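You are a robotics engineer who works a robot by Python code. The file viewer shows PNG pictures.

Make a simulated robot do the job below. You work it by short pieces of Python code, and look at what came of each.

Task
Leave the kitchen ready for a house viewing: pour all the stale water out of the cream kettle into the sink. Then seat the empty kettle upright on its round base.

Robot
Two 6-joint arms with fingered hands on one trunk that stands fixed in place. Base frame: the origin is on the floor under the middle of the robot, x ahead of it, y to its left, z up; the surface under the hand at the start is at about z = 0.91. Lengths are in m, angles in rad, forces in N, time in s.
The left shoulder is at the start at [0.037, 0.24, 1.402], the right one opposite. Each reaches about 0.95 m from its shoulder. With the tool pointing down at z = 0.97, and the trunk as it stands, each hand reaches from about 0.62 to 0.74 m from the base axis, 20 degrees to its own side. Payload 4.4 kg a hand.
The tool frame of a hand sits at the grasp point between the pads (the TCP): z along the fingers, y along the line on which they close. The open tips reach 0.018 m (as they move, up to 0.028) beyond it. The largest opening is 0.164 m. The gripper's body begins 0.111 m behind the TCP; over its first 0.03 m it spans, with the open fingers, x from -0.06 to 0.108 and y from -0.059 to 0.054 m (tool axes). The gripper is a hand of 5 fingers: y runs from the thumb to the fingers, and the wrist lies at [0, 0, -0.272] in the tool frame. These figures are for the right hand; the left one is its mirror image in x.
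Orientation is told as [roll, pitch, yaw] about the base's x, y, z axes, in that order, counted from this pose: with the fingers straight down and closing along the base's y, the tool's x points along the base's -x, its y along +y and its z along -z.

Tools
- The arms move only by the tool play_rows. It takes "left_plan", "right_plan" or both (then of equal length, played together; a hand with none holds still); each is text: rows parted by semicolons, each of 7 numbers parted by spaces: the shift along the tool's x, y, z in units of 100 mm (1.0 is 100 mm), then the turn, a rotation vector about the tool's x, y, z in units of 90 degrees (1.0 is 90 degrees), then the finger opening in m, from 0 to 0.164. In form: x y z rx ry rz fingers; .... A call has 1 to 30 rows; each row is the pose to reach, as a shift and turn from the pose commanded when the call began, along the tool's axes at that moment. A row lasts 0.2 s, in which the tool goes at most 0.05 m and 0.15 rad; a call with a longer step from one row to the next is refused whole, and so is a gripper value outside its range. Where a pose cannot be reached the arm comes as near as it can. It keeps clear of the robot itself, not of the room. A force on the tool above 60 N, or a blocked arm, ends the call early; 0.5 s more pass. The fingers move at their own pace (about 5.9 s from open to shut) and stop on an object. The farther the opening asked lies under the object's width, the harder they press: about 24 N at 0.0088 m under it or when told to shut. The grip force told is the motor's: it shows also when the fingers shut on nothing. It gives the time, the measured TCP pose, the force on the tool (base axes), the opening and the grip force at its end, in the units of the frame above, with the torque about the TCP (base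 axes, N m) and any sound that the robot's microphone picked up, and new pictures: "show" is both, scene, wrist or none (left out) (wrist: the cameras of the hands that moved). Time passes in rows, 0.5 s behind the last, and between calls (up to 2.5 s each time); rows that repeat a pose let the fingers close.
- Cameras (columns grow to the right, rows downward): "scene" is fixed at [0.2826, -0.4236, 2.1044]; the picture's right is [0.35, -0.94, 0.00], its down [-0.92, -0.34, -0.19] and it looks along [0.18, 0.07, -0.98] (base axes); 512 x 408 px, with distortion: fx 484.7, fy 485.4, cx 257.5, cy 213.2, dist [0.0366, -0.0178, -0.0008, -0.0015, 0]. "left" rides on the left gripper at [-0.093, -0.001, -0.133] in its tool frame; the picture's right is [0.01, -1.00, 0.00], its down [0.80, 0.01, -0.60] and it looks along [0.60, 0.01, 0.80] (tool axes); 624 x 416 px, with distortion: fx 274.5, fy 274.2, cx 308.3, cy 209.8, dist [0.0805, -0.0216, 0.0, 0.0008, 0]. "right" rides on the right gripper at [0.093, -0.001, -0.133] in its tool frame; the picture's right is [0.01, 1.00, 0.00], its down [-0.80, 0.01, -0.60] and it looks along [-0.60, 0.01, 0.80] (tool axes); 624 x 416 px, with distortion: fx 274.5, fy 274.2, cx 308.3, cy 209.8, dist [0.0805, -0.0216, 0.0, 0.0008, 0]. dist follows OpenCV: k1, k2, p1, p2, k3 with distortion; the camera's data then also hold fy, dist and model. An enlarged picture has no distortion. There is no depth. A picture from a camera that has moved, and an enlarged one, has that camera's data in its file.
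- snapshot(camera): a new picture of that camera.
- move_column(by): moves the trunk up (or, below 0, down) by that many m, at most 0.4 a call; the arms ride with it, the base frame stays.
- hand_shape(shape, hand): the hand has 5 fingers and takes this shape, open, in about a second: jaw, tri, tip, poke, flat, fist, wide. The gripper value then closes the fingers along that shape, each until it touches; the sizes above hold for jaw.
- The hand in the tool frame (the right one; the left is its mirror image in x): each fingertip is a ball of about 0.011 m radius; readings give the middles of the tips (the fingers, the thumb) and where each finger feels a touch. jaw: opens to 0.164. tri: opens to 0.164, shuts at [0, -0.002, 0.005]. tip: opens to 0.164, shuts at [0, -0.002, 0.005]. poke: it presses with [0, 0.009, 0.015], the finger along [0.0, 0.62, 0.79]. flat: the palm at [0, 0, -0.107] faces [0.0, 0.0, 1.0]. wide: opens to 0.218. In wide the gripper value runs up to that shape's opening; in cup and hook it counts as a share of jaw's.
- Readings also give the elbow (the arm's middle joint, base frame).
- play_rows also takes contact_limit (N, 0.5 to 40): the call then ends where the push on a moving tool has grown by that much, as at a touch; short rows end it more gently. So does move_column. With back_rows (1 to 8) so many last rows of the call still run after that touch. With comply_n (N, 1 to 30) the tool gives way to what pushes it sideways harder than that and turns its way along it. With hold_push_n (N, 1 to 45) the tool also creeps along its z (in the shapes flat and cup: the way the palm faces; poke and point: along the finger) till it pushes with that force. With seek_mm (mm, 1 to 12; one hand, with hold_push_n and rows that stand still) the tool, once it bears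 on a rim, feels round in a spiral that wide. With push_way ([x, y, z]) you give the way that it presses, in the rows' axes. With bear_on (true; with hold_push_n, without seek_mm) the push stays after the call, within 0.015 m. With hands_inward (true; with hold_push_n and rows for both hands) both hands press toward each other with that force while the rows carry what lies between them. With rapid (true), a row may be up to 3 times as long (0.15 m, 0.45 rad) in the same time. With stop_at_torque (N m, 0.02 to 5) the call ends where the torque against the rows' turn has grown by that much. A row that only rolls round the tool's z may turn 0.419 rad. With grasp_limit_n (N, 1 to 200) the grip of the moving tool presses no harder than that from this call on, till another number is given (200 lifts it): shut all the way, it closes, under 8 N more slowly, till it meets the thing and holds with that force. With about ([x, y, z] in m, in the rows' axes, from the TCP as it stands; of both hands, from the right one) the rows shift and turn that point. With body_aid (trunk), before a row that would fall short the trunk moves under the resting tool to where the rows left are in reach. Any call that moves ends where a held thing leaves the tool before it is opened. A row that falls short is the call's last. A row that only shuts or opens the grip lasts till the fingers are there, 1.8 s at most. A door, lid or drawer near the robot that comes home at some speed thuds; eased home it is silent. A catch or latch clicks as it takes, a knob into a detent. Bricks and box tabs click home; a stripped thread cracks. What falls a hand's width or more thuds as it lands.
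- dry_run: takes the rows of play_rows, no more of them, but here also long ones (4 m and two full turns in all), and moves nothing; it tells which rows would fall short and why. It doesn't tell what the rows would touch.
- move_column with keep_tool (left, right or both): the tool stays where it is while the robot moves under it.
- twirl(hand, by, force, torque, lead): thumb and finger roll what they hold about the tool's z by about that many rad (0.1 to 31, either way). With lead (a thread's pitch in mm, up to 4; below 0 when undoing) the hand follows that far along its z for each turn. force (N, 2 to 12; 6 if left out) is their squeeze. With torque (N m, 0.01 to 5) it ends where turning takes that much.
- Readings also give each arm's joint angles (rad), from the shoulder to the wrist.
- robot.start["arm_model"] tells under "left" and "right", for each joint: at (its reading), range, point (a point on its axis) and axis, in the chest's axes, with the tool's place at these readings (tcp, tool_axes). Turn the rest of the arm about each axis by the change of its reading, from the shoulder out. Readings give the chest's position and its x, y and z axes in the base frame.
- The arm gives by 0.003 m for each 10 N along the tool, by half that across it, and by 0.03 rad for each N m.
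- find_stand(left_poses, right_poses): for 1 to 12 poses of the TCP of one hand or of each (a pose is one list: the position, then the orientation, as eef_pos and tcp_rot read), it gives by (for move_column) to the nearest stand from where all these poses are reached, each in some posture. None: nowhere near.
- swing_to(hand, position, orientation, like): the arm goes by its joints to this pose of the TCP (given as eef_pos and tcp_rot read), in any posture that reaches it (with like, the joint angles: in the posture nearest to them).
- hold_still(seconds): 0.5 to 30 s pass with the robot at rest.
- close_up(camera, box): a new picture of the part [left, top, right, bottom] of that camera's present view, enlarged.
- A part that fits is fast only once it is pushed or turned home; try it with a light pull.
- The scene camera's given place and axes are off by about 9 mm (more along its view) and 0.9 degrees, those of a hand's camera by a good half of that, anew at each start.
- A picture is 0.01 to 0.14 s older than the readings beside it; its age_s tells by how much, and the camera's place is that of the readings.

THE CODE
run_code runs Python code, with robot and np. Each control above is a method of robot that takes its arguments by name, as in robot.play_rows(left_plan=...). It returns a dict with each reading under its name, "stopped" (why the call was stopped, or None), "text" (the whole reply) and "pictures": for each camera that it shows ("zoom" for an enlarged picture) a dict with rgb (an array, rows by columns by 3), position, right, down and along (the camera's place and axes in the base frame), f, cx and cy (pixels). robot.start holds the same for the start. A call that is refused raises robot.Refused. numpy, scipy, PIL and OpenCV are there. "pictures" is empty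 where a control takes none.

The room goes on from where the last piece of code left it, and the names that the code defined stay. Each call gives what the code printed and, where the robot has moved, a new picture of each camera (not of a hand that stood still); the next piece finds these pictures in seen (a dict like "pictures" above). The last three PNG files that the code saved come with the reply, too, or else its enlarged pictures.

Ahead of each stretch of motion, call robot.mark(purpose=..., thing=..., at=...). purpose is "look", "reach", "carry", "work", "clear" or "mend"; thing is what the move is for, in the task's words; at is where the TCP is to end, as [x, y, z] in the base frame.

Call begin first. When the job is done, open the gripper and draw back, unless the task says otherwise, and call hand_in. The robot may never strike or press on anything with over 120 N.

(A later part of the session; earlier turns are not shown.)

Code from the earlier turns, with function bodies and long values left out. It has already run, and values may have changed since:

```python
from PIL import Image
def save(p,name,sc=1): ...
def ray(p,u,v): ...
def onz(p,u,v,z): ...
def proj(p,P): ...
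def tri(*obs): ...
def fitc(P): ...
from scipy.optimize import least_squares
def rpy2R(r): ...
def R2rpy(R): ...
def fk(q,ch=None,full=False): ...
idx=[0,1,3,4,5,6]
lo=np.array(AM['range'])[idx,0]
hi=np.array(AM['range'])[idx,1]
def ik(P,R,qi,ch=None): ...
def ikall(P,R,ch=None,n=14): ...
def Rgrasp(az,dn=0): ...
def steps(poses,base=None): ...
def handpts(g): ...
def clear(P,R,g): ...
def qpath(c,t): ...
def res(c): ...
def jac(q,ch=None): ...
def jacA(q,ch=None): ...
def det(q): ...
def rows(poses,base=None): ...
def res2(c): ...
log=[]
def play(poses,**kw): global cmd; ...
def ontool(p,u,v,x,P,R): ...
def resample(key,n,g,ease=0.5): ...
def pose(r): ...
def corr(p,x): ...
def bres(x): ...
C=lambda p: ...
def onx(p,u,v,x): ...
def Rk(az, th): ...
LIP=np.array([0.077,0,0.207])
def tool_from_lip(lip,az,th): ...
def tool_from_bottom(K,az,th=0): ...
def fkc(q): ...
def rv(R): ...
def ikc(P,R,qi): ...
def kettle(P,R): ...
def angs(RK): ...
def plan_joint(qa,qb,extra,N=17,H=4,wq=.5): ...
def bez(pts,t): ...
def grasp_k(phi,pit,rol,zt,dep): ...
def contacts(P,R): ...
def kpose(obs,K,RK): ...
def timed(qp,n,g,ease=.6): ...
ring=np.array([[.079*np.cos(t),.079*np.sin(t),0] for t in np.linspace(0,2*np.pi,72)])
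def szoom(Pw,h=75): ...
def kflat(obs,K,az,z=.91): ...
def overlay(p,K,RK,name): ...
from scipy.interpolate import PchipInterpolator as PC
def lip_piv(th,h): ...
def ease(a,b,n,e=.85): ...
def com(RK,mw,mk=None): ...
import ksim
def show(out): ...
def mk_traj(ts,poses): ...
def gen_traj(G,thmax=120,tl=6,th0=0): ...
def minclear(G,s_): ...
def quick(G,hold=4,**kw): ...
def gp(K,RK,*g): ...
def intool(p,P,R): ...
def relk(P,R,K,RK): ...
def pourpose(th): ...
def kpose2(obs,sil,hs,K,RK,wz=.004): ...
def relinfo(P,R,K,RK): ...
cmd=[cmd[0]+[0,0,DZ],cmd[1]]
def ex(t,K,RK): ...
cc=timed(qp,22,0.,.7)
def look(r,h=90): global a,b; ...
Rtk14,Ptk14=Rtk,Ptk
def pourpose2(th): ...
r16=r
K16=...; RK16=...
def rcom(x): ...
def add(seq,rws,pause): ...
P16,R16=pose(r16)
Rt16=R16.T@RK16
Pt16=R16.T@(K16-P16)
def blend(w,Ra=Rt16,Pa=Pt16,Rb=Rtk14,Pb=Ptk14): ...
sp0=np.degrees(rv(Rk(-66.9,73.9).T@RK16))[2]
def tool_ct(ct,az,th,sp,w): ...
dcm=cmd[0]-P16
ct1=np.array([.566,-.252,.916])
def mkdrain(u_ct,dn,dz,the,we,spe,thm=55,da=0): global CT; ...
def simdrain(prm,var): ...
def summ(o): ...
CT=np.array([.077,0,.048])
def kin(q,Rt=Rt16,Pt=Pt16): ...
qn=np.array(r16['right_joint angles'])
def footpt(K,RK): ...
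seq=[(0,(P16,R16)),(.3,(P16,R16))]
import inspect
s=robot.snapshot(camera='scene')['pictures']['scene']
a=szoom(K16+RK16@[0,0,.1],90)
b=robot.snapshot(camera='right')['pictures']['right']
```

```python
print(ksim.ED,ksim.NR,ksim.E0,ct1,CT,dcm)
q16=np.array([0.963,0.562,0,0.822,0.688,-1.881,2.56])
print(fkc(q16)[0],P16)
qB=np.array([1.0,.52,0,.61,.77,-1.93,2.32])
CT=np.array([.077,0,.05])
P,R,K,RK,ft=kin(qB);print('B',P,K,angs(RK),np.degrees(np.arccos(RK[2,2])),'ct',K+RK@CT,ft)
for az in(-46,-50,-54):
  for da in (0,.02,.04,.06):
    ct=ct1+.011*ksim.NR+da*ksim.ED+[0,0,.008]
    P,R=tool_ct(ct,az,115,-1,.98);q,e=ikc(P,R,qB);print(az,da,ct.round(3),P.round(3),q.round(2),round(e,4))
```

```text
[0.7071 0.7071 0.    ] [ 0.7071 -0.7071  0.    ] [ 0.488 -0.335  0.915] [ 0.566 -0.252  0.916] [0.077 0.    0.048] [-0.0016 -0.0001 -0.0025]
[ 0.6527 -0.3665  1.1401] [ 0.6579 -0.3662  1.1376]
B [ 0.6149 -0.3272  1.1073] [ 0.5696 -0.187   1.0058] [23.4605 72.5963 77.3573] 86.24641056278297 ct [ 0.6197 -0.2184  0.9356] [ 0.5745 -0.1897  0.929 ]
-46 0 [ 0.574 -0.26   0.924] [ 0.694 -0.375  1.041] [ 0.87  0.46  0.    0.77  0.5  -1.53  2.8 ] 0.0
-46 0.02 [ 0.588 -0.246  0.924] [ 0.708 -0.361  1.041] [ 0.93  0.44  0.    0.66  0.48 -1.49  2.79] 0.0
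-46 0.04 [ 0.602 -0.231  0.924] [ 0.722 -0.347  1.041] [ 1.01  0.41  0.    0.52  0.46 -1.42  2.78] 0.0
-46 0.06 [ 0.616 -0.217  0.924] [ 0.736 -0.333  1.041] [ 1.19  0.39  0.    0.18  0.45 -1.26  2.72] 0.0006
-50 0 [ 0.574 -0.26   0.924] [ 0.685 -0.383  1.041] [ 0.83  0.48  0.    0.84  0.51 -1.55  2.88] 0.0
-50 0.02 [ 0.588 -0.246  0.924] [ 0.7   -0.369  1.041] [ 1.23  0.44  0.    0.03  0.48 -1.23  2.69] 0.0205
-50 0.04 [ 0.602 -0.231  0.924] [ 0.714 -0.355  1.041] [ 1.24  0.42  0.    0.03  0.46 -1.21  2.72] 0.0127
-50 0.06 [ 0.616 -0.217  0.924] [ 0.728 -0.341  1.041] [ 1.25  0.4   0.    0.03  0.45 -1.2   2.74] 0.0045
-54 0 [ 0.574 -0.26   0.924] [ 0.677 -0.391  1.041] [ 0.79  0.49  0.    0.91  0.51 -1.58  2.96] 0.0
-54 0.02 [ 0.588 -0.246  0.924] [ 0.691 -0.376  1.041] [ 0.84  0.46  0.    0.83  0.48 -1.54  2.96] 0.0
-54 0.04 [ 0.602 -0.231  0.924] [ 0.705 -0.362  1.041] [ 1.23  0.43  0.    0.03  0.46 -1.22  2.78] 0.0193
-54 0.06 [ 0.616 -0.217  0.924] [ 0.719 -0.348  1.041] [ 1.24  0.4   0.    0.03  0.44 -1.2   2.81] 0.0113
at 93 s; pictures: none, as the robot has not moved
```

```python
import time
q0,e=ikc(*cmd,q16);print(q0,e)
def mkd(qB,qE,n1=10,n2=18):
    f=PC([0,n1,n1+n2],np.array([q0,qB,qE]))
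    u=ease(0,n1+n2,n1+n2,.3)
    Q=f(u);return [(*fkc(q),0.) for q in Q],Q
def qend(az,da,the,spe,we,dn=.011,dz=.008):
    ct=ct1+dn*ksim.NR+da*ksim.ED+[0,0,dz]
    P,R=tool_ct(ct,az,the,spe,we);q,e=ikc(P+dcm,R,np.array([.85,.46,0,.85,.5,-1.53,2.8]));return q,e
def simd(dr,mu=.5,cr=.0002,e=(0,0,0),back=None):
    seq=[(0,(P16,R16)),(.3,(P16,R16))];add(seq,[(P-dcm+np.array(e)*min(i/8,1),R) for i,(P,R,g) in enumerate(dr)],4)
    if back: add(seq,[(P-dcm+e,R) for P,R,g in back],2)
    return ksim.sim(mk_traj([x[0] for x in seq],[x[1] for x in seq]),seq[-1][0],K16,RK16,mw=0,mk=1.07,mu=mu,creep=cr,every=.5,s0=.008,smin=.007)
def show2(out):
    for o in out:
        rel=o['R'].T@o['RK'];ft=footpt(o['K'],o['RK']);lip=o['K']+o['RK']@LIP
        print('%4.1f tilt %5.1f az %4.0f side %5.1f | phi %5.1f u_z %5.1f u_y %5.1f foot n %4.0f a %4.0f z %.3f lip n %3.0f a %3.0f z %.3f'%(o['t'],np.degrees(np.arccos(o['RK'][2,2])),np.degrees(np.arctan2(o['RK'][1,2],o['RK'][0,2])),np.degrees(np.arcsin(o['RK'][2,1])),np.degrees(np.arctan2(rel[1,0],rel[2,0])),np.degrees(np.arcsin(rel[2,2])),np.degrees(np.arcsin(rel[1,2])),1000*(ft-ksim.E0)@ksim.NR,1000*(ft-ksim.E0)@ksim.ED,ft[2],1000*(lip-ksim.E0)@ksim.NR,1000*(lip-ksim.E0)@ksim.ED,lip[2]),o['Fh'].round(0),o['con'])
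qE,e=qend(-48,.035,115,2,.98);print(qE,e)
dr,Q=mkd(qB,qE);print(steps(dr).max(0))
t0=time.time();o=simd(dr);print(time.time()-t0);show2(o)
```

```text
[ 0.981   0.5548  0.      0.7736  0.6743 -1.8604  2.5409] 3.867392858602467e-09
[ 0.8712  0.4478  0.      0.7609  0.5186 -1.4832  2.8662] 2.740585963440261e-08
[0.0095 0.0549]
0.7107014656066895
 0.0 tilt  73.4 az  -67 side  18.0 | phi -13.5 u_z -29.0 u_y   6.1 foot n   73 a  175 z 0.937 lip n 265 a 123 z 1.000 [  8.  11. -27.] Tv
 0.5 tilt  73.9 az  -66 side  18.0 | phi -14.0 u_z -30.1 u_y   6.0 foot n   62 a  171 z 0.936 lip n 256 a 125 z 0.997 [ -0.   0. -10.] 1B 1t 4v Tv
 1.0 tilt  77.2 az  -62 side  17.8 | phi -14.2 u_z -30.2 u_y   6.2 foot n   31 a  167 z 0.935 lip n 230 a 131 z 0.985 [  0.  -0. -10.] 1B 1t 4v Tv
 1.5 tilt  80.4 az  -59 side  17.9 | phi -14.5 u_z -30.4 u_y   6.4 foot n    3 a  163 z 0.934 lip n 206 a 137 z 0.972 [ -0.   0. -10.] 1B 1t 4v Tv
 2.0 tilt  82.9 az  -57 side  18.3 | phi -14.7 u_z -30.6 u_y   6.6 foot n  -21 a  161 z 0.932 lip n 185 a 143 z 0.961 [  0.  -0. -10.] 1B 1t 4v Tv
 2.5 tilt  84.0 az  -56 side  18.6 | phi -14.9 u_z -30.8 u_y   6.9 foot n  -33 a  164 z 0.930 lip n 173 a 149 z 0.955 [ -1.   0. -10.] 1B 1t 4v Tv
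 3.0 tilt  83.3 az  -57 side  18.7 | phi -15.1 u_z -31.1 u_y   7.1 foot n  -32 a  171 z 0.921 lip n 174 a 153 z 0.949 [ -0.  -0. -10.] 1B 1t 4v Tv
 3.5 tilt  84.3 az  -59 side  18.4 | phi -15.2 u_z -28.0 u_y   5.8 foot n  -27 a  179 z 0.912 lip n 179 a 154 z 0.936 [ 1. -5.  3.] 1B 1t 4v ER Tv
 4.0 tilt  97.8 az  -65 side  12.8 | phi -10.0 u_z -11.2 u_y   8.6 foot n  -24 a  189 z 0.918 lip n 175 a 134 z 0.892 [ 1. -2. -3.] 1t 4l ER Tv
 4.5 tilt 104.3 az  -70 side   5.8 | phi  -3.1 u_z  -0.5 u_y   7.7 foot n  -19 a  199 z 0.921 lip n 167 a 122 z 0.870 [ 0.  0. -4.] 1v 4l ER Tv
 5.0 tilt 106.6 az  -74 side  -0.1 | phi   4.7 u_z   5.8 u_y   6.7 foot n   -5 a  209 z 0.918 lip n 168 a 112 z 0.859 [-3. -2.  2.] 1t 1v 4B 4l ER Tv
 5.5 tilt  84.7 az  -86 side  10.5 | phi  -0.5 u_z -13.4 u_y  10.1 foot n   92 a  216 z 0.859 lip n 257 a  92 z 0.879 [  0.   2. -11.] 1t 4l Tv
 6.0 tilt  75.9 az  -95 side  14.3 | phi   0.8 u_z -21.1 u_y  12.1 foot n  147 a  213 z 0.843 lip n 290 a  71 z 0.896 [ -0.  -0. -11.] 1B 1t 4v Tv
 6.5 tilt  76.1 az  -95 side  13.8 | phi   1.2 u_z -20.8 u_y  11.8 foot n  145 a  212 z 0.843 lip n 289 a  71 z 0.895 [  0.  -0. -10.] 1B 1t 4v Tv
 7.0 tilt  76.5 az  -95 side  13.5 | phi   1.6 u_z -20.4 u_y  12.3 foot n  144 a  213 z 0.844 lip n 287 a  71 z 0.894 [ -0.  -0. -10.] 1B 1t 4l 4v Tv
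 7.5 tilt  76.6 az  -95 side  13.3 | phi   1.7 u_z -20.3 u_y  12.2 foot n  144 a  213 z 0.844 lip n 287 a  71 z 0.894 [  0.  -0. -10.] 1B 1t 4l 4v Tv
 8.0 tilt  76.7 az  -95 side  13.2 | phi   1.8 u_z -20.2 u_y  12.1 foot n  143 a  213 z 0.844 lip n 286 a  71 z 0.894 [  0.  -0. -10.] 1B 1t 4l 4v Tv
 8.5 tilt  76.8 az  -95 side  13.0 | phi   2.0 u_z -20.1 u_y  12.0 foot n  142 a  213 z 0.844 lip n 286 a  71 z 0.894 [  0.  -0. -10.] 1B 1t 4l 4v Tv
 9.0 tilt  76.9 az  -95 side  12.8 | phi   2.1 u_z -20.0 u_y  11.9 foot n  142 a  213 z 0.844 lip n 285 a  71 z 0.893 [  0.  -0. -10.] 1B 1t 4l 4v Tv
 9.5 tilt  77.0 az  -95 side  12.7 | phi   2.2 u_z -19.9 u_y  11.8 foot n  141 a  213 z 0.845 lip n 285 a  71 z 0.893 [  0.  -0. -10.] 1B 1t 4l 4v Tv
at 93 s; pictures: none, as the robot has not moved
```

```python
import os,multiprocessing as mp
print(os.cpu_count(),len(os.sched_getaffinity(0)))
src=inspect.getsource(ksim).replace("(mu if k<6 else .5)","(mu if k<6 else MUR)")
_e,_n,_0=ksim.ED.copy(),ksim.NR.copy(),ksim.E0.copy()
exec(src,ksim.__dict__);ksim.ED,ksim.NR,ksim.E0=_e,_n,_0;ksim.MUR=.5
for az,da,dn,the,spe in[(-40,.05,-.005,110,2),(-35,.04,-.005,110,2),(-30,.03,-.005,110,2),(-30,.04,-.01,110,8),(-25,.03,-.01,108,8)]:
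    qE,e=qend(az,da,the,spe,.98,dn=dn);print(az,da,dn,the,spe,qE.round(2),round(e,4))
    dr,Q=mkd(qB,qE);o=simd(dr);show2([o[7],o[9],o[12],o[-1]])
```

```text
2 2
-40 0.05 -0.005 110 2 [ 0.83  0.37  0.    0.93  0.43 -1.52  2.82] 0.0
 3.5 tilt  83.9 az  -57 side  18.6 | phi -15.1 u_z -27.7 u_y   5.6 foot n  -32 a  181 z 0.911 lip n 174 a 163 z 0.936 [ 1. -5.  3.] 1B 4v ER Tv
 4.5 tilt 103.5 az  -70 side   3.0 | phi  -0.3 u_z   0.7 u_y  12.2 foot n  -23 a  207 z 0.921 lip n 162 a 127 z 0.873 [ 0. -1. -3.] 1v 4l ER Tv
 6.0 tilt  76.4 az  -90 side  17.1 | phi   1.6 u_z -17.8 u_y  15.1 foot n  123 a  244 z 0.862 lip n 281 a 118 z 0.915 [ -0.  -0. -11.] 1B 1v 4l Tv
 9.5 tilt  77.0 az  -90 side  15.3 | phi   3.3 u_z -17.2 u_y  15.2 foot n  119 a  243 z 0.862 lip n 276 a 116 z 0.912 [  0.   0. -10.] 1B 1v 4l Tv
-35 0.04 -0.005 110 2 [ 0.85  0.38  0.    0.9   0.45 -1.52  2.72] 0.0
 3.5 tilt  83.6 az  -56 side  18.9 | phi -15.0 u_z -28.2 u_y   5.8 foot n  -32 a  181 z 0.910 lip n 174 a 166 z 0.938 [ 1. -5.  4.] 1B 1t 4v ER Tv
 4.5 tilt 103.2 az  -67 side   4.7 | phi  -1.1 u_z  -0.1 u_y  12.1 foot n  -25 a  205 z 0.921 lip n 164 a 136 z 0.874 [ 1. -1. -3.] 1v 4l ER Tv
 6.0 tilt  77.1 az  -85 side  15.3 | phi   3.3 u_z -17.1 u_y  15.4 foot n  112 a  244 z 0.863 lip n 279 a 130 z 0.912 [ -0.  -0. -11.] 1B 1v 4l Tv
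 9.5 tilt  77.0 az  -85 side  14.3 | phi   4.4 u_z -17.3 u_y  15.4 foot n  111 a  242 z 0.862 lip n 277 a 127 z 0.911 [  0.   0. -10.] 1B 1v 4l Tv
-30 0.03 -0.005 110 2 [ 0.86  0.38  0.    0.87  0.47 -1.52  2.63] 0.0
 3.5 tilt  83.2 az  -56 side  19.3 | phi -15.0 u_z -28.8 u_y   6.1 foot n  -32 a  181 z 0.910 lip n 174 a 168 z 0.939 [ 1. -5.  4.] 1B 1t 4v ER Tv
 4.5 tilt 102.9 az  -64 side   6.5 | phi  -2.0 u_z  -0.9 u_y  12.0 foot n  -28 a  203 z 0.921 lip n 166 a 146 z 0.876 [ 1. -1. -3.] 1v 4l ER Tv
 6.0 tilt  77.5 az  -80 side  14.4 | phi   4.2 u_z -16.8 u_y  15.7 foot n  103 a  243 z 0.863 lip n 278 a 142 z 0.910 [  0.   0. -10.] 1B 1v 4l Tv
 9.5 tilt  77.4 az  -80 side  13.6 | phi   5.0 u_z -16.8 u_y  15.6 foot n  102 a  241 z 0.862 lip n 277 a 140 z 0.910 [  0.   0. -10.] 1B 1v 4l Tv
-30 0.04 -0.01 110 8 [ 0.78  0.42  0.    0.97  0.59 -1.49  2.67] 0.0
 3.5 tilt  83.5 az  -56 side  19.8 | phi -14.8 u_z -28.7 u_y   5.9 foot n  -31 a  182 z 0.911 lip n 176 a 167 z 0.939 [ 1. -5.  4.] 1B 1t 4v ER Tv
 4.5 tilt 103.2 az  -66 side   6.6 | phi   0.3 u_z  -2.1 u_y  13.0 foot n  -25 a  204 z 0.921 lip n 166 a 140 z 0.874 [ 1. -1. -3.] 1v 4l ER Tv
 6.0 tilt  81.6 az  -83 side  15.3 | phi   7.2 u_z -17.1 u_y  15.7 foot n   92 a  247 z 0.868 lip n 265 a 137 z 0.901 [ -0.  -0. -11.] 1B 1t 1v 4l Tv
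 9.5 tilt  81.3 az  -83 side  14.3 | phi   8.3 u_z -17.4 u_y  15.6 foot n   91 a  245 z 0.866 lip n 264 a 134 z 0.900 [  0.   0. -10.] 1B 1t 1v 4l Tv
-25 0.03 -0.01 108 8 [ 0.76  0.42  0.    1.03  0.59 -1.5   2.6 ] 0.0
 3.5 tilt  83.1 az  -56 side  20.2 | phi -14.8 u_z -28.9 u_y   6.0 foot n  -31 a  181 z 0.910 lip n 176 a 170 z 0.940 [ 1. -5.  4.] 1B 1t 4v ER Tv
 4.5 tilt 102.3 az  -63 side   8.6 | phi  -0.6 u_z  -2.6 u_y  12.8 foot n  -28 a  201 z 0.921 lip n 168 a 150 z 0.878 [ 1. -1. -3.] 1v 4l ER Tv
 6.0 tilt  81.7 az  -79 side  13.9 | phi   9.8 u_z -16.0 u_y  16.4 foot n   78 a  242 z 0.874 lip n 258 a 144 z 0.906 [  0.   0. -10.] 1B 1t 1v 4l Tv
 9.5 tilt  81.3 az  -79 side  13.3 | phi  10.4 u_z -16.3 u_y  16.2 foot n   78 a  241 z 0.872 lip n 258 a 142 z 0.906 [  0.   0. -10.] 1B 1t 1v 4l Tv
at 93 s; pictures: none, as the robot has not moved
```

```python
def qfor(th,side,az=None,nf=.06,zl=.82):
    def f(x):
        q=np.zeros(7);q[idx]=x;P,R,K,RK,ft=kin(q);lip=K+RK@LIP
        r=[(np.degrees(np.arccos(RK[2,2]))-th)/2,(np.degrees(np.arcsin(RK[2,1]))-side)/2,max(0,nf-(ft-ksim.E0)@ksim.NR)/.002,max(0,(lip-ksim.E0)@ksim.NR-.3)/.002,((K+RK@[0,0,.1]-ksim.E0)@ksim.ED-.16)/.02,max(0,zl-lip[2])/.002,(lip[2]-.95)/.1]
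        return r+list((x-q0[idx])*.3)
    s_=least_squares(f,q0[idx],bounds=(lo+[.07,.07,.15,.07,.07,.07],hi-.07));q=np.zeros(7);q[idx]=s_.x;return q,s_.cost
for side in(18,0,-15,30):
    q,c=qfor(112,side);P,R,K,RK,ft=kin(q);print('side',side,q.round(2),round(c,2),P.round(3),'tilt',np.degrees(np.arccos(RK[2,2])))
    dr=timed(lambda t:q0+(q-q0)*t,15,0.)
    for mu in(.5,.8):
        o=simd(dr,mu);show2([o[min(i,len(o)-1)] for i in(4,7,-1)])
```

```text
side 18 [ 0.89  0.74  0.    0.4   1.41 -1.69  2.69] 0.04 [ 0.639 -0.388  1.124] tilt 111.99357473368343
 2.0 tilt  96.1 az  -84 side  21.3 | phi -14.0 u_z -30.7 u_y   6.1 foot n   34 a  223 z 0.971 lip n 212 a 114 z 0.954 [ -0.   0. -11.] 1B 1t 4v Tv
 3.5 tilt 103.8 az -107 side  23.1 | phi -22.0 u_z -36.9 u_y  13.9 foot n  106 a  257 z 1.002 lip n 229 a  93 z 0.959 [  0.  -0. -11.] 1B 4v Tv
 7.0 tilt  98.3 az -109 side  26.4 | phi -26.7 u_z -42.1 u_y  15.3 foot n  122 a  249 z 0.985 lip n 243 a  79 z 0.963 [ -0.   0. -10.] 1B 3v 4v Tv
 2.0 tilt  96.3 az  -84 side  21.2 | phi -13.9 u_z -30.5 u_y   6.0 foot n   34 a  223 z 0.971 lip n 211 a 115 z 0.954 [ -0.   0. -11.] 1B 1t 4v Tv
 3.5 tilt 108.9 az -100 side  19.7 | phi -16.0 u_z -31.8 u_y   8.2 foot n   75 a  255 z 1.018 lip n 210 a 108 z 0.956 [  0.  -0. -11.] 1B 1t 4v Tv
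 7.0 tilt 103.9 az -106 side  22.7 | phi -21.1 u_z -36.8 u_y  13.0 foot n  102 a  256 z 1.002 lip n 227 a  94 z 0.958 [ -0.   0. -10.] 1B 4v Tv
side 0 [ 1.02  0.71  0.    0.18  1.34 -1.75  2.93] 0.05 [ 0.631 -0.367  1.132] tilt 112.01625930272125
 2.0 tilt  92.7 az  -99 side  16.3 | phi -20.6 u_z -34.5 u_y  12.6 foot n   60 a  236 z 0.960 lip n 200 a  82 z 0.954 [ -0.   0. -10.] 1B 1t 4v Tv
 3.5 tilt  94.7 az -124 side  11.7 | phi -31.7 u_z -40.7 u_y  20.0 foot n  124 a  248 z 0.971 lip n 180 a  48 z 0.956 [  0.  -0. -10.] 1B 3v Tv
 7.0 tilt  90.1 az -122 side  14.4 | phi -36.3 u_z -45.7 u_y  18.7 foot n  126 a  236 z 0.960 lip n 193 a  39 z 0.962 [  0.   0. -10.] 1B 3v Tv
 2.0 tilt  97.3 az  -94 side  12.6 | phi -15.6 u_z -30.6 u_y   7.6 foot n   35 a  234 z 0.973 lip n 183 a  91 z 0.949 [ -0.   0. -10.] 1B 1t 4v Tv
 3.5 tilt  95.1 az -126 side  12.4 | phi -33.0 u_z -39.2 u_y  22.1 foot n  132 a  249 z 0.973 lip n 181 a  48 z 0.956 [  0.  -0. -10.] 1B 3v Tv
 7.0 tilt  90.4 az -122 side  14.4 | phi -36.1 u_z -45.4 u_y  18.7 foot n  126 a  237 z 0.961 lip n 193 a  40 z 0.962 [  0.   0. -10.] 1B 3v Tv
side -15 [ 0.76  0.66  0.    0.18  1.56 -1.62  2.93] 9.3 [ 0.575 -0.37   1.006] tilt 115.77803649430682
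 2.0 tilt 106.6 az -103 side  10.0 | phi -18.6 u_z -26.5 u_y  10.5 foot n   17 a  232 z 0.914 lip n 135 a  71 z 0.856 [-1. -6. -3.] 1B 4v ER Tv
 3.5 tilt  96.1 az -141 side   9.1 | phi -43.0 u_z -38.1 u_y  24.7 foot n  134 a  184 z 0.845 lip n 123 a -22 z 0.824 [ -0.   0. -10.] 1B 2v 3v Tv
 7.0 tilt  59.1 az -106 side   4.9 | phi -90.6 u_z -87.9 u_y   2.0 foot n  107 a   70 z 0.788 lip n 200 a -81 z 0.895 [  0.   0. -10.] 1B Tt Tv
 2.0 tilt 106.1 az -102 side  10.1 | phi -18.3 u_z -27.1 u_y   9.7 foot n   13 a  234 z 0.915 lip n 133 a  75 z 0.859 [-1. -7. -1.] 1B ER Tv
 3.5 tilt  85.8 az -141 side  15.3 | phi -56.5 u_z -45.9 u_y  27.3 foot n  142 a  156 z 0.824 lip n 142 a -51 z 0.842 [  0.  -1. -11.] 1B 3v Tv
 7.0 tilt  81.9 az -134 side  14.7 | phi -58.3 u_z -53.7 u_y  21.6 foot n  127 a  150 z 0.816 lip n 152 a -54 z 0.848 [  0.  -0. -10.] 1B 3v Tv
side 30 [ 0.8   0.75  0.    0.45  1.51 -1.61  2.47] 0.04 [ 0.639 -0.399  1.104] tilt 111.99214497608025
 2.0 tilt  96.4 az  -78 side  27.4 | phi -13.0 u_z -30.7 u_y   5.4 foot n   26 a  218 z 0.963 lip n 218 a 134 z 0.948 [ -0.   0. -11.] 1B 1t 4v Tv
 3.5 tilt 109.2 az  -90 side  30.4 | phi -13.4 u_z -31.6 u_y   6.0 foot n   64 a  240 z 1.011 lip n 234 a 129 z 0.954 [ -0.   0. -11.] 1B 1t 4v Tv
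 7.0 tilt 108.0 az  -92 side  30.9 | phi -14.7 u_z -33.4 u_y   7.7 foot n   73 a  243 z 1.007 lip n 240 a 124 z 0.954 [ -0.   0. -10.] 1B 1t 4v Tv
 2.0 tilt  96.5 az  -78 side  27.3 | phi -12.9 u_z -30.6 u_y   5.2 foot n   25 a  218 z 0.963 lip n 218 a 135 z 0.948 [ -0.   0. -11.] 1B 1t 4v Tv
 3.5 tilt 109.4 az  -90 side  30.3 | phi -13.2 u_z -31.4 u_y   5.8 foot n   63 a  240 z 1.012 lip n 233 a 129 z 0.954 [ -0.   0. -11.] 1B 1t 4v Tv
 7.0 tilt 108.1 az  -92 side  30.8 | phi -14.5 u_z -33.2 u_y   7.5 foot n   72 a  243 z 1.007 lip n 239 a 125 z 0.954 [ -0.   0. -10.] 1B 1t 4v Tv
at 93 s; pictures: none, as the robot has not moved
```

```python
def simd(dr,mu=.5,cr=.0002,e=(0,0,0),back=None,bd=False,hold=4,smin=.007,Fg=24):
    seq=[(0,(P16,R16)),(.3,(P16,R16))];add(seq,[(P-dcm+np.array(e)*min(i/8,1),R) for i,(P,R,g) in enumerate(dr)],hold)
    if back: add(seq,[(P-dcm+e,R) for P,R,g in back],2)
    return ksim.sim(mk_traj([x[0] for x in seq],[x[1] for x in seq]),seq[-1][0],K16,RK16,mw=0,mk=1.07,mu=mu,creep=cr,every=.5,s0=max(.008,smin),smin=smin,back=bd,Fg=Fg)
def sm(o):
    rel=o['R'].T@o['RK'];return '[%3.0f %2.0f|%3.0f %3.0f %3.0f s%4.1f F%2.0f]'%(np.degrees(np.arccos(o['RK'][2,2])),np.degrees(np.arcsin(o['RK'][2,1])),np.degrees(np.arctan2(rel[1,0],rel[2,0])),np.degrees(np.arcsin(rel[2,2])),np.degrees(np.arcsin(rel[1,2])),o['s']*1000,o['F'])
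for side in(25,32,40):
    q,c=qfor(110,side);dr=timed(lambda t:q0+(q-q0)*t,13,0.);print('side',side,q.round(2))
    for mu,cr,bd,smin in[(.3,.0002,0,.007),(.5,.0002,0,.007),(.5,.0005,0,.007),(1,.0002,0,.007),(.5,.0002,1,.007),(.3,.0005,1,.007),(.5,.0002,1,.011)]:
        o=simd(dr,mu,cr,bd=bd,smin=smin);print('  ',mu,cr,bd,smin,sm(o[1]),sm(o[min(7,len(o)-1)]),sm(o[-1]),o[-1]['con'])
print(log[-1]['text'])
```

```text
side 25 [ 0.85  0.74  0.    0.45  1.42 -1.65  2.57]
   0.3 0.0002 0 0.007 [ 74 19|-14 -30   6 s 7.0 F14] [105 28|-18 -35  10 s 7.0 F15] [101 30|-21 -39  13 s 7.0 F19] 1B 4v Tv
   0.5 0.0002 0 0.007 [ 74 19|-14 -30   6 s 7.0 F13] [107 26|-15 -32   7 s 7.0 F15] [105 27|-16 -34   9 s 7.0 F15] 1B 4v Tv
   0.5 0.0005 0 0.007 [ 74 19|-14 -30   6 s 7.0 F13] [105 27|-16 -34   9 s 7.0 F15] [101 30|-21 -39  12 s 7.0 F19] 1B 4v Tv
   1 0.0002 0 0.007 [ 74 18|-14 -30   6 s 7.0 F13] [107 26|-14 -32   7 s 7.0 F15] [106 27|-16 -33   9 s 7.0 F15] 1B 4v Tv
   0.5 0.0002 1 0.007 [ 74 19|-14 -30   6 s 7.0 F13] [107 26|-15 -32   7 s 7.0 F15] [105 27|-16 -34   9 s 7.0 F15] 1B 4v Tv
   0.3 0.0005 1 0.007 [ 74 19|-14 -30   6 s 7.0 F14] [102 29|-20 -38  12 s 7.0 F18] [ 93 33|-26 -47  12 s 7.5 F25] 1B 3v 4v Tv
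   0.5 0.0002 1 0.011 [ 68 17|-12 -36   7 s11.0 F13] [ 99 26|-15 -41   9 s11.0 F14] [ 94 28|-17 -46   9 s11.0 F20] 1B 3v 4v Tv
side 32 [ 0.8   0.75  0.    0.47  1.5  -1.59  2.44]
   0.3 0.0002 0 0.007 [ 74 19|-14 -30   6 s 7.0 F14] [107 32|-13 -32   6 s 7.0 F18] [106 33|-14 -33   7 s 7.0 F19] 1B 1t 4v Tv
   0.5 0.0002 0 0.007 [ 74 19|-14 -30   6 s 7.0 F13] [107 32|-13 -31   6 s 7.0 F18] [107 33|-14 -33   7 s 7.0 F19] 1B 1t 4v Tv
   0.5 0.0005 0 0.007 [ 74 19|-14 -30   6 s 7.0 F13] [106 33|-14 -33   7 s 7.0 F19] [104 35|-17 -36  10 s 7.0 F21] 1B 4v Tv
   1 0.0002 0 0.007 [ 74 19|-14 -30   6 s 7.0 F13] [107 32|-13 -31   5 s 7.0 F18] [107 33|-14 -32   7 s 7.0 F19] 1B 1t 4v Tv
   0.5 0.0002 1 0.007 [ 74 19|-14 -30   6 s 7.0 F13] [107 32|-13 -31   6 s 7.0 F18] [107 33|-14 -33   7 s 7.0 F19] 1B 1t 4v Tv
   0.3 0.0005 1 0.007 [ 74 19|-14 -30   6 s 7.0 F14] [106 33|-14 -34   7 s 7.0 F18] [104 35|-18 -37  10 s 7.0 F21] 1B 4v Tv
   0.5 0.0002 1 0.011 [ 68 17|-12 -36   7 s11.0 F13] [101 31|-11 -39   6 s11.0 F18] [ 99 32|-13 -41   7 s11.0 F19] 1B 1t 4v Tv
side 40 [ 0.66  0.76  0.    0.64  1.63 -1.52  2.38]
   0.3 0.0002 0 0.007 [ 74 19|-14 -30   6 s 7.0 F14] [107 39|-11 -31   4 s 7.0 F21] [107 40|-12 -32   5 s 7.0 F21] 1B 1t 4v Tv
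   0.5 0.0002 0 0.007 [ 74 19|-14 -30   6 s 7.0 F13] [107 39|-11 -31   4 s 7.0 F21] [107 39|-11 -31   4 s 7.0 F21] 1B 1t 4v Tv
   0.5 0.0005 0 0.007 [ 74 19|-14 -30   6 s 7.0 F14] [107 40|-12 -32   5 s 7.0 F21] [107 40|-13 -33   6 s 7.0 F22] 1B 1t 4v Tv
   1 0.0002 0 0.007 [ 74 19|-14 -30   6 s 7.0 F13] [107 39|-11 -31   4 s 7.0 F21] [107 39|-11 -31   4 s 7.0 F21] 1B 1t 4v Tv
   0.5 0.0002 1 0.007 [ 74 19|-14 -30   6 s 7.0 F13] [107 39|-11 -31   4 s 7.0 F21] [107 39|-11 -31   4 s 7.0 F21] 1B 1t 4v Tv
   0.3 0.0005 1 0.007 [ 74 19|-14 -30   6 s 7.0 F14] [107 40|-12 -32   5 s 7.0 F22] [106 40|-13 -33   6 s 7.0 F23] 1B 1t 4v Tv
   0.5 0.0002 1 0.011 [ 68 17|-12 -36   7 s11.0 F13] [101 38| -9 -38   5 s11.0 F22] [100 39|-11 -40   6 s11.0 F22] 1B 1t 4v Tv
time_s: 89.7
left_eef_pos: [0.6524, 0.2395, 1.0906]
left_tcp_rot: [0.001, 0.001, -0.002]
left_ft_force: [-0.6, -0.3, -0.4]
left_mean force: [0.18, -0.01, 0.01]
left_wrist_torque: [0.0, 0.0, 0.01]
left_finger_gap: 0.1637
left_grip_force: 0.1
left_shape: jaw
left_fingertips: [[-0.043, 0.0923, 0.0056], [-0.014, 0.0931, 0.0056], [0.0143, 0.0929, 0.0058], [0.043, 0.0925, 0.0057], [0.0005, -0.0971, 0.0025]]
left_joint angles: [0.874, 0.241, 0.0, 1.084, 0.278, -1.923, 1.719]
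left_elbow: [0.3292, 0.278, 1.2825]
right_eef_pos: [0.6579, -0.3662, 1.1376]
right_tcp_rot: [-0.089, -0.207, 2.121]
right_ft_force: [-0.3, 0.7, -9.9]
right_mean force: [-0.04, 0.16, -10.59]
right_wrist_torque: [-0.61, 0.15, 0.05]
right_finger_gap: 0.0022
right_grip_force: 23.8
right_shape: jaw
right_fingertips: [[0.043, 0.0044, 0.0046], [0.0138, 0.0046, 0.0037], [-0.0149, 0.0035, 0.0051], [-0.0429, 0.0034, 0.0049], [0.0002, -0.0155, 0.0009]]
right_touch: [[0.0451, -0.0023, 0.0061], -, -, [-0.0442, -0.0045, 0.0011], [-0.0031, -0.0185, -0.0202]]
right_joint angles: [0.963, 0.562, 0.0, 0.822, 0.688, -1.881, 2.56]
right_elbow: [0.3333, -0.3772, 1.349]
right joints allow a turn about the tool's z of: [0.349, -5.411]
trunk travel left (down, up): [-0.726, 0.016]
chest position: [0.0142, -0.0025, 1.4732]
chest axes: [[1.0, 0.0, -0.0093], [0.0, 1.0, 0.0016], [0.0093, -0.0016, 1.0]]
stops so far: 1, the hardest at 64 N
at 93 s; pictures: none, as the robot has not moved
```

```python
for i,r in enumerate(log):
    if i>=len(log)-7:
        print(i,r.get('time_s'),'F',r.get('right_ft_force'),'mean',r.get('right_mean force'),'Lmean',r.get('left_mean force'),'T',r.get('right_wrist_torque'),'gap',r.get('right_finger_gap'),[ (k,r[k]) for k in r if 'sound' in k or 'hear' in k])
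        print('    tips',r.get('right_fingertips'),'touch',r.get('right_touch'))
        P,R=pose(r);K,RK=kettle(P,R);print('    rigid tilt',np.degrees(np.arccos(RK[2,2])),P)
for side in(25,32):
  for th in (118,128):
    q,c=qfor(th,side,nf=.05);dr=timed(lambda t:q0+(q-q0)*t,15,0.);print('side',side,th,q.round(2),round(c,2))
    for mu,cr,bd,smin in[(.3,.0002,1,.007),(.5,.0002,1,.007),(1,.0002,1,.007),(.3,.0005,1,.007)]:
        o=simd(dr,mu,cr,bd=bd,smin=smin);print('  ',mu,cr,bd,smin,sm(o[min(7,len(o)-1)]),sm(o[-1]),o[-1]['con'])
    show2([o[7],o[-1]])
```

```text
13 50.1 F [0.5, -0.3, -0.1] mean None Lmean None T [0.01, 0.02, -0.04] gap 0.0071 []
    tips [[0.0429, 0.0156, 0.0067], [0.0138, 0.0154, 0.0075], [-0.0136, 0.015, 0.0066], [-0.0424, 0.0149, 0.0071], [0.0, -0.0177, 0.0033]] touch None
    rigid tilt 30.716454930230874 [ 0.3166 -0.4906  1.0241]
14 55.6 F [0.1, 0.0, 0.8] mean None Lmean None T [0.0, -0.03, 0.01] gap 0.0551 []
    tips [[0.0429, 0.04, 0.0068], [0.0143, 0.0399, 0.0074], [-0.0139, 0.0401, 0.0072], [-0.0436, 0.0395, 0.007], [-0.0006, -0.0426, 0.0029]] touch None
    rigid tilt 15.245487929230869 [ 0.3562 -0.5334  1.0569]
15 60.2 F [5.9, 0.2, 1.2] mean [4.05, 0.88, 0.78] Lmean [0.17, -0.02, 0.22] T [-0.1, -0.29, -0.08] gap 0.0079 []
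    tips [[0.0426, 0.0049, 0.0048], [0.0132, 0.0052, 0.0056], [-0.0143, 0.0052, 0.0046], [-0.0433, 0.0049, 0.0041], [-0.0003, -0.017, -0.0007]] touch [[0.0384, -0.0023, 0.0068], None, [-0.0153, 0.0124, -0.0221], [-0.0442, 0.0197, -0.0289], [0.0046, -0.0131, -0.013]]
    rigid tilt 14.976356712820253 [ 0.3719 -0.5223  1.059 ]
16 67.0 F [0.2, 0.4, -13.6] mean None Lmean None T [0.02, -0.05, -0.02] gap 0.005 []
    tips [[0.0425, 0.003, 0.0034], [0.014, 0.0026, 0.0042], [-0.0144, 0.0028, 0.0046], [-0.0437, 0.0031, 0.0035], [-0.0002, -0.0165, 0.0016]] touch [[0.0346, -0.0037, 0.0048], [0.02, 0.0007, 0.0125], [-0.0145, 0.0125, -0.0263], [-0.0494, 0.0048, 0.0167], [0.0065, -0.013, -0.0102]]
    rigid tilt 49.58003074827444 [ 0.5492 -0.3584  1.2084]
17 73.3 F [-0.1, 0.5, -15.3] mean None Lmean None T [-0.37, -0.78, 0.03] gap 0.0042 []
    tips [[0.0427, 0.0039, 0.0038], [0.014, 0.0045, 0.0043], [-0.0141, 0.0045, 0.0037], [-0.0431, 0.0046, 0.0046], [-0.0001, -0.0159, 0.0003]] touch [[0.0367, -0.0018, 0.0059], [0.018, -0.003, 0.0022], [-0.0138, 0.0129, -0.0226], [-0.0455, 0.026, -0.038], [0.0055, -0.012, -0.0116]]
    rigid tilt 84.9630189340156 [ 0.6103 -0.3417  1.1627]
18 84.7 F [-0.7, 0.1, -10.8] mean None Lmean None T [-0.47, -0.81, -0.01] gap 0.0041 []
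    tips [[0.0432, 0.0022, 0.0044], [0.0143, 0.0027, 0.0036], [-0.0138, 0.0032, 0.0042], [-0.0428, 0.0032, 0.0041], [0.0002, -0.0155, 0.0009]] touch [[0.0364, -0.0032, 0.0044], None, [-0.0154, 0.011, -0.023], [-0.0436, 0.0219, -0.0339], [0.0052, -0.0128, -0.0112]]
    rigid tilt 108.03324486092671 [ 0.6485 -0.3471  1.1457]
19 89.7 F [-0.3, 0.7, -9.9] mean [-0.04, 0.16, -10.59] Lmean [0.18, -0.01, 0.01] T [-0.61, 0.15, 0.05] gap 0.0022 []
    tips [[0.043, 0.0044, 0.0046], [0.0138, 0.0046, 0.0037], [-0.0149, 0.0035, 0.0051], [-0.0429, 0.0034, 0.0049], [0.0002, -0.0155, 0.0009]] touch [[0.0451, -0.0023, 0.0061], None, None, [-0.0442, -0.0045, 0.0011], [-0.0031, -0.0185, -0.0202]]
    rigid tilt 126.14128636474432 [ 0.6579 -0.3662  1.1376]
side 25 118 [ 0.81  0.75  0.    0.39  1.58 -1.64  2.52] 0.05
   0.3 0.0002 1 0.007 [106 32|-25 -42  13 s 7.0 F18] [ 77 40|-52 -70   1 s 7.0 F16] 1B 3v Tt Tv
   0.5 0.0002 1 0.007 [115 26|-15 -32   8 s 7.0 F14] [112 28|-20 -36  12 s 7.0 F16] 1B 4v Tv
   1 0.0002 1 0.007 [115 26|-14 -32   7 s 7.0 F15] [113 27|-17 -34  10 s 7.0 F15] 1B 4v Tv
   0.3 0.0005 1 0.007 [107 31|-25 -42  14 s 7.0 F19] [ 83 39|-44 -65   2 s 7.6 F23] 1B 3v 4v Tt Tv
 3.5 tilt 106.6 az -105 side  31.2 | phi -24.8 u_z -41.5 u_y  13.9 foot n  109 a  256 z 1.005 lip n 245 a 101 z 0.958 [  0.   0. -10.] 1B 4v Tv
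 7.0 tilt  82.8 az -101 side  39.4 | phi -43.5 u_z -64.5 u_y   2.3 foot n  137 a  211 z 0.949 lip n 293 a  71 z 0.993 [ -1.   0. -11.] 1B 3v 4v Tt Tv
side 25 128 [ 0.73  0.74  0.    0.33  1.8  -1.63  2.43] 0.07
   0.3 0.0002 1 0.007 [ 65 40|-110 -82   5 s 7.0 F12] [ 58 34|-169 -64  16 s 7.0 F 8] 1B Tt Tv
   0.5 0.0002 1 0.007 [125 26|-16 -33   9 s 7.0 F13] [119 28|-24 -39  15 s 7.0 F16] 1B 4v Tv
   1 0.0002 1 0.007 [125 26|-15 -32   7 s 7.0 F14] [123 26|-18 -35  10 s 7.0 F14] 1B 4v Tv
   0.3 0.0005 1 0.007 [ 66 40|-108 -83   5 s 7.0 F11] [ 57 34|-170 -63  16 s 7.0 F 7] 1B TB Tt Tv
 3.5 tilt  66.1 az -119 side  40.3 | phi -107.8 u_z -82.9 u_y   5.2 foot n  200 a  148 z 0.920 lip n 303 a  -9 z 1.025 [ -1.  -1. -11.] 1B Tt Tv
 7.0 tilt  57.0 az -138 side  33.6 | phi -170.0 u_z -63.4 u_y  15.5 foot n  229 a   98 z 0.907 lip n 270 a -67 z 1.036 [  0.   1. -11.] 1B TB Tt Tv
side 32 118 [ 0.88  0.79  0.    0.61  1.46 -1.73  2.61] 12.01
   0.3 0.0002 1 0.007 [106 31|-13 -32   6 s 7.0 F18] [105 32|-14 -33   7 s 7.0 F18] 1B 1t 4v Tv
   0.5 0.0002 1 0.007 [106 31|-13 -31   6 s 7.0 F18] [105 32|-14 -33   7 s 7.0 F19] 1B 1t 4v Tv
   1 0.0002 1 0.007 [106 31|-13 -31   5 s 7.0 F18] [105 32|-14 -33   7 s 7.0 F19] 1B 1t 4v Tv
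   0.3 0.0005 1 0.007 [104 32|-14 -34   7 s 7.0 F18] [102 35|-19 -38  11 s 7.0 F21] 1B 4v Tv
 3.5 tilt 104.4 az  -87 side  32.0 | phi -14.5 u_z -33.6 u_y   7.4 foot n   62 a  250 z 1.082 lip n 242 a 145 z 1.043 [  0.  -0. -10.] 1B 1t 4v Tv
 7.0 tilt 101.5 az  -92 side  34.5 | phi -18.8 u_z -37.6 u_y  11.0 foot n   84 a  256 z 1.074 lip n 257 a 136 z 1.046 [ -0.   0. -10.] 1B 4v Tv
side 32 128 [ 0.67  0.73  0.    0.36  1.89 -1.57  2.29] 0.09
   0.3 0.0002 1 0.007 [125 32|-15 -33   7 s 7.0 F17] [123 33|-18 -36  11 s 7.0 F17] 1B 4v Tv
   0.5 0.0002 1 0.007 [125 32|-14 -32   6 s 7.0 F17] [124 32|-15 -34   8 s 7.0 F17] 1B 4v Tv
   1 0.0002 1 0.007 [125 32|-13 -32   6 s 7.0 F17] [125 32|-15 -33   8 s 7.0 F17] 1B 4v Tv
   0.3 0.0005 1 0.007 [124 33|-17 -35  10 s 7.0 F17] [113 39|-27 -47  12 s 7.7 F24] 1B 3v 4v Tv
 3.5 tilt 123.8 az  -98 side  32.7 | phi -17.0 u_z -35.2 u_y   9.7 foot n   76 a  258 z 1.049 lip n 225 a 141 z 0.949 [  0.  -0. -10.] 1B 4v Tv
 7.0 tilt 113.2 az -107 side  38.7 | phi -27.0 u_z -47.3 u_y  11.6 foot n  115 a  259 z 1.012 lip n 255 a 109 z 0.949 [  0.  -0. -10.] 1B 3v 4v Tv
at 93 s; pictures: none, as the robot has not moved
```

```python
def qfor2(th,side,qi):
    def f(x):
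        q=np.zeros(7);q[idx]=x;P,R,K,RK,ft=kin(q);lip=K+RK@LIP
        r=[(np.degrees(np.arccos(RK[2,2]))-th)/2,(np.degrees(np.arcsin(RK[2,1]))-side)/2,((lip-ksim.E0)@ksim.NR-.225)/.03,((lip-ksim.E0)@ksim.ED-.135)/.02,(lip[2]-.945)/.03]
        return r+list((x-q0[idx])*.3)
    s_=least_squares(f,qi[idx],bounds=(lo+[.07,.07,.3,.07,.07,.07],hi-.07));q=np.zeros(7);q[idx]=s_.x;return q,s_.cost
qi=np.array([.8,.75,0,.47,1.5,-1.59,2.44])
qD,c=qfor2(116,34,qi);qM,c2=qfor2(93,29,(q0+qD)/2);print(qM,qD,c,c2)
fq=lambda t:q0*(2*(t-.5)*(t-1))+qM*(4*t*(1-t))+qD*(2*t*(t-.5))
dr=timed(fq,13,0.);print(steps(dr).max(0))
for mu,cr,bd,smin in[(.3,.0002,1,.007),(1,.0002,1,.007),(.3,.0005,1,.007),(.5,.0002,1,.0045),(.5,.0002,1,.007)]:
    o=simd(dr,mu,cr,bd=bd,smin=smin,hold=4.5);print('  ',mu,cr,bd,smin,sm(o[1]),sm(o[min(7,len(o)-1)]),sm(o[-1]),o[-1]['con'])
show2(o[:8])
print(robot.dry_run(right_plan=rows(dr))['text'])
```

```text
[ 0.8424  0.6752  0.      0.6601  1.1306 -1.7239  2.4333] [ 0.7294  0.7612  0.      0.4239  1.6494 -1.6006  2.3299] 0.05812694367455118 0.012827720236062587
[0.0103 0.1132]
   0.3 0.0002 1 0.007 [ 74 19|-14 -30   6 s 7.0 F14] [113 34|-13 -32   6 s 7.0 F19] [112 35|-14 -33   7 s 7.0 F20] 1B 1t 4v Tv
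   1 0.0002 1 0.007 [ 74 19|-14 -30   6 s 7.0 F13] [113 34|-12 -31   5 s 7.0 F19] [113 34|-14 -32   7 s 7.0 F19] 1B 1t 4v Tv
   0.3 0.0005 1 0.007 [ 74 19|-14 -30   6 s 7.0 F14] [112 35|-14 -34   7 s 7.0 F19] [110 37|-19 -38  11 s 7.0 F22] 1B 4v Tv
   0.5 0.0002 1 0.0045 [ 74 20|-15 -30   6 s 5.6 F18] [114 35|-14 -30   6 s 4.5 F19] [114 35|-15 -31   6 s 4.5 F19] 1B 1t 4v Tv
   0.5 0.0002 1 0.007 [ 74 19|-14 -30   6 s 7.0 F13] [113 34|-13 -31   5 s 7.0 F19] [113 35|-14 -33   7 s 7.0 F19] 1B 1t 4v Tv
 0.0 tilt  73.4 az  -67 side  18.0 | phi -13.5 u_z -29.0 u_y   6.1 foot n   73 a  175 z 0.937 lip n 265 a 123 z 1.000 [  8.  11. -27.] Tv
 0.5 tilt  73.9 az  -67 side  19.0 | phi -13.8 u_z -30.0 u_y   5.7 foot n   71 a  173 z 0.935 lip n 264 a 122 z 0.997 [  0.  -0. -10.] 1B 1t 4v Tv
 1.0 tilt  79.8 az  -69 side  22.8 | phi -13.4 u_z -30.2 u_y   5.5 foot n   53 a  178 z 0.933 lip n 251 a 124 z 0.976 [  0.  -0. -10.] 1B 1t 4v Tv
 1.5 tilt  90.9 az  -72 side  28.7 | phi -12.7 u_z -30.5 u_y   5.1 foot n   28 a  191 z 0.945 lip n 229 a 129 z 0.951 [ -0.   1. -11.] 1B 1t 4v Tv
 2.0 tilt 103.0 az  -79 side  32.9 | phi -12.1 u_z -30.8 u_y   4.8 foot n   23 a  209 z 0.977 lip n 217 a 131 z 0.943 [ -0.   0. -11.] 1B 1t 4v Tv
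 2.5 tilt 110.6 az  -84 side  33.9 | phi -12.1 u_z -31.0 u_y   4.9 foot n   39 a  218 z 1.004 lip n 222 a 128 z 0.945 [ -0.  -0. -10.] 1B 1t 4v Tv
 3.0 tilt 113.4 az  -87 side  34.1 | phi -12.4 u_z -31.2 u_y   5.2 foot n   50 a  221 z 1.014 lip n 227 a 126 z 0.947 [  0.  -0. -10.] 1B 1t 4v Tv
 3.5 tilt 113.2 az  -87 side  34.1 | phi -12.5 u_z -31.4 u_y   5.3 foot n   50 a  222 z 1.014 lip n 228 a 125 z 0.947 [ -0.   0. -10.] 1B 1t 4v Tv
every row is in reach
right fingertips at the last pose, as now bent (base frame): [[0.635, -0.43, 1.054], [0.625, -0.413, 1.075], [0.615, -0.396, 1.095], [0.605, -0.379, 1.116], [0.637, -0.409, 1.096]]
at 93 s; pictures: scene
```

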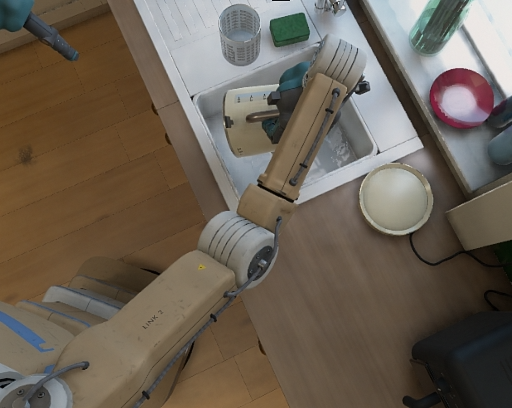

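```python
robot.mark(purpose='work',thing='cream kettle: pour the last water into the sink',at=[float(x) for x in dr[-1][0]])
r=play(dr+[dr[-1]]*4,show='both')
P17,R17=pose(r);K17=P17+R17@Pt16;RK17=R17@Rt16
overlay(r['pictures']['scene'],K17,RK17,'s.png')
a=szoom(K17+RK17@[0,0,.12],90);overlay(a,K17,RK17,'a.png')
b=r['pictures']['right'];overlay(b,K17,RK17,'b.png')
```

```text
time_s: 96.3
right_eef_pos: [0.6244, -0.4126, 1.0876]
right_tcp_rot: [-0.721, -0.823, 2.091]
right_ft_force: [-0.3, -0.8, -10.1]
right_mean force: [0.22, -0.01, -10.38]
right_wrist_torque: [-0.97, 0.53, 0.01]
right_finger_gap: 0.002
right_grip_force: 23.5
right_shape: jaw
right_fingertips: [[0.043, 0.0044, 0.0046], [0.0138, 0.0046, 0.0037], [-0.0149, 0.0035, 0.0051], [-0.0429, 0.0034, 0.0049], [0.0004, -0.017, 0.0024]]
right_touch: [[0.0473, 0.0004, 0.0129], -, -, [-0.0435, -0.0031, 0.0015], [-0.0036, -0.0193, -0.0202]]
right_joint angles: [0.738, 0.764, 0.0, 0.412, 1.648, -1.607, 2.325]
right_elbow: [0.2695, -0.4547, 1.323]
right joints allow a turn about the tool's z of: [0.873, -5.236]
trunk travel left (down, up): [-0.726, 0.016]
chest position: [0.0123, -0.0046, 1.4734]
chest axes: [[1.0, 0.0, -0.0086], [0.0, 1.0, 0.0026], [0.0086, -0.0026, 1.0]]
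stops so far: 1, the hardest at 64 N
stopped None cmd [ 0.62   -0.4098  1.088 ] rot err [0.0024 0.0018 0.0017]
at 96 s; pictures: scene, right, s.png, a.png, b.png
```

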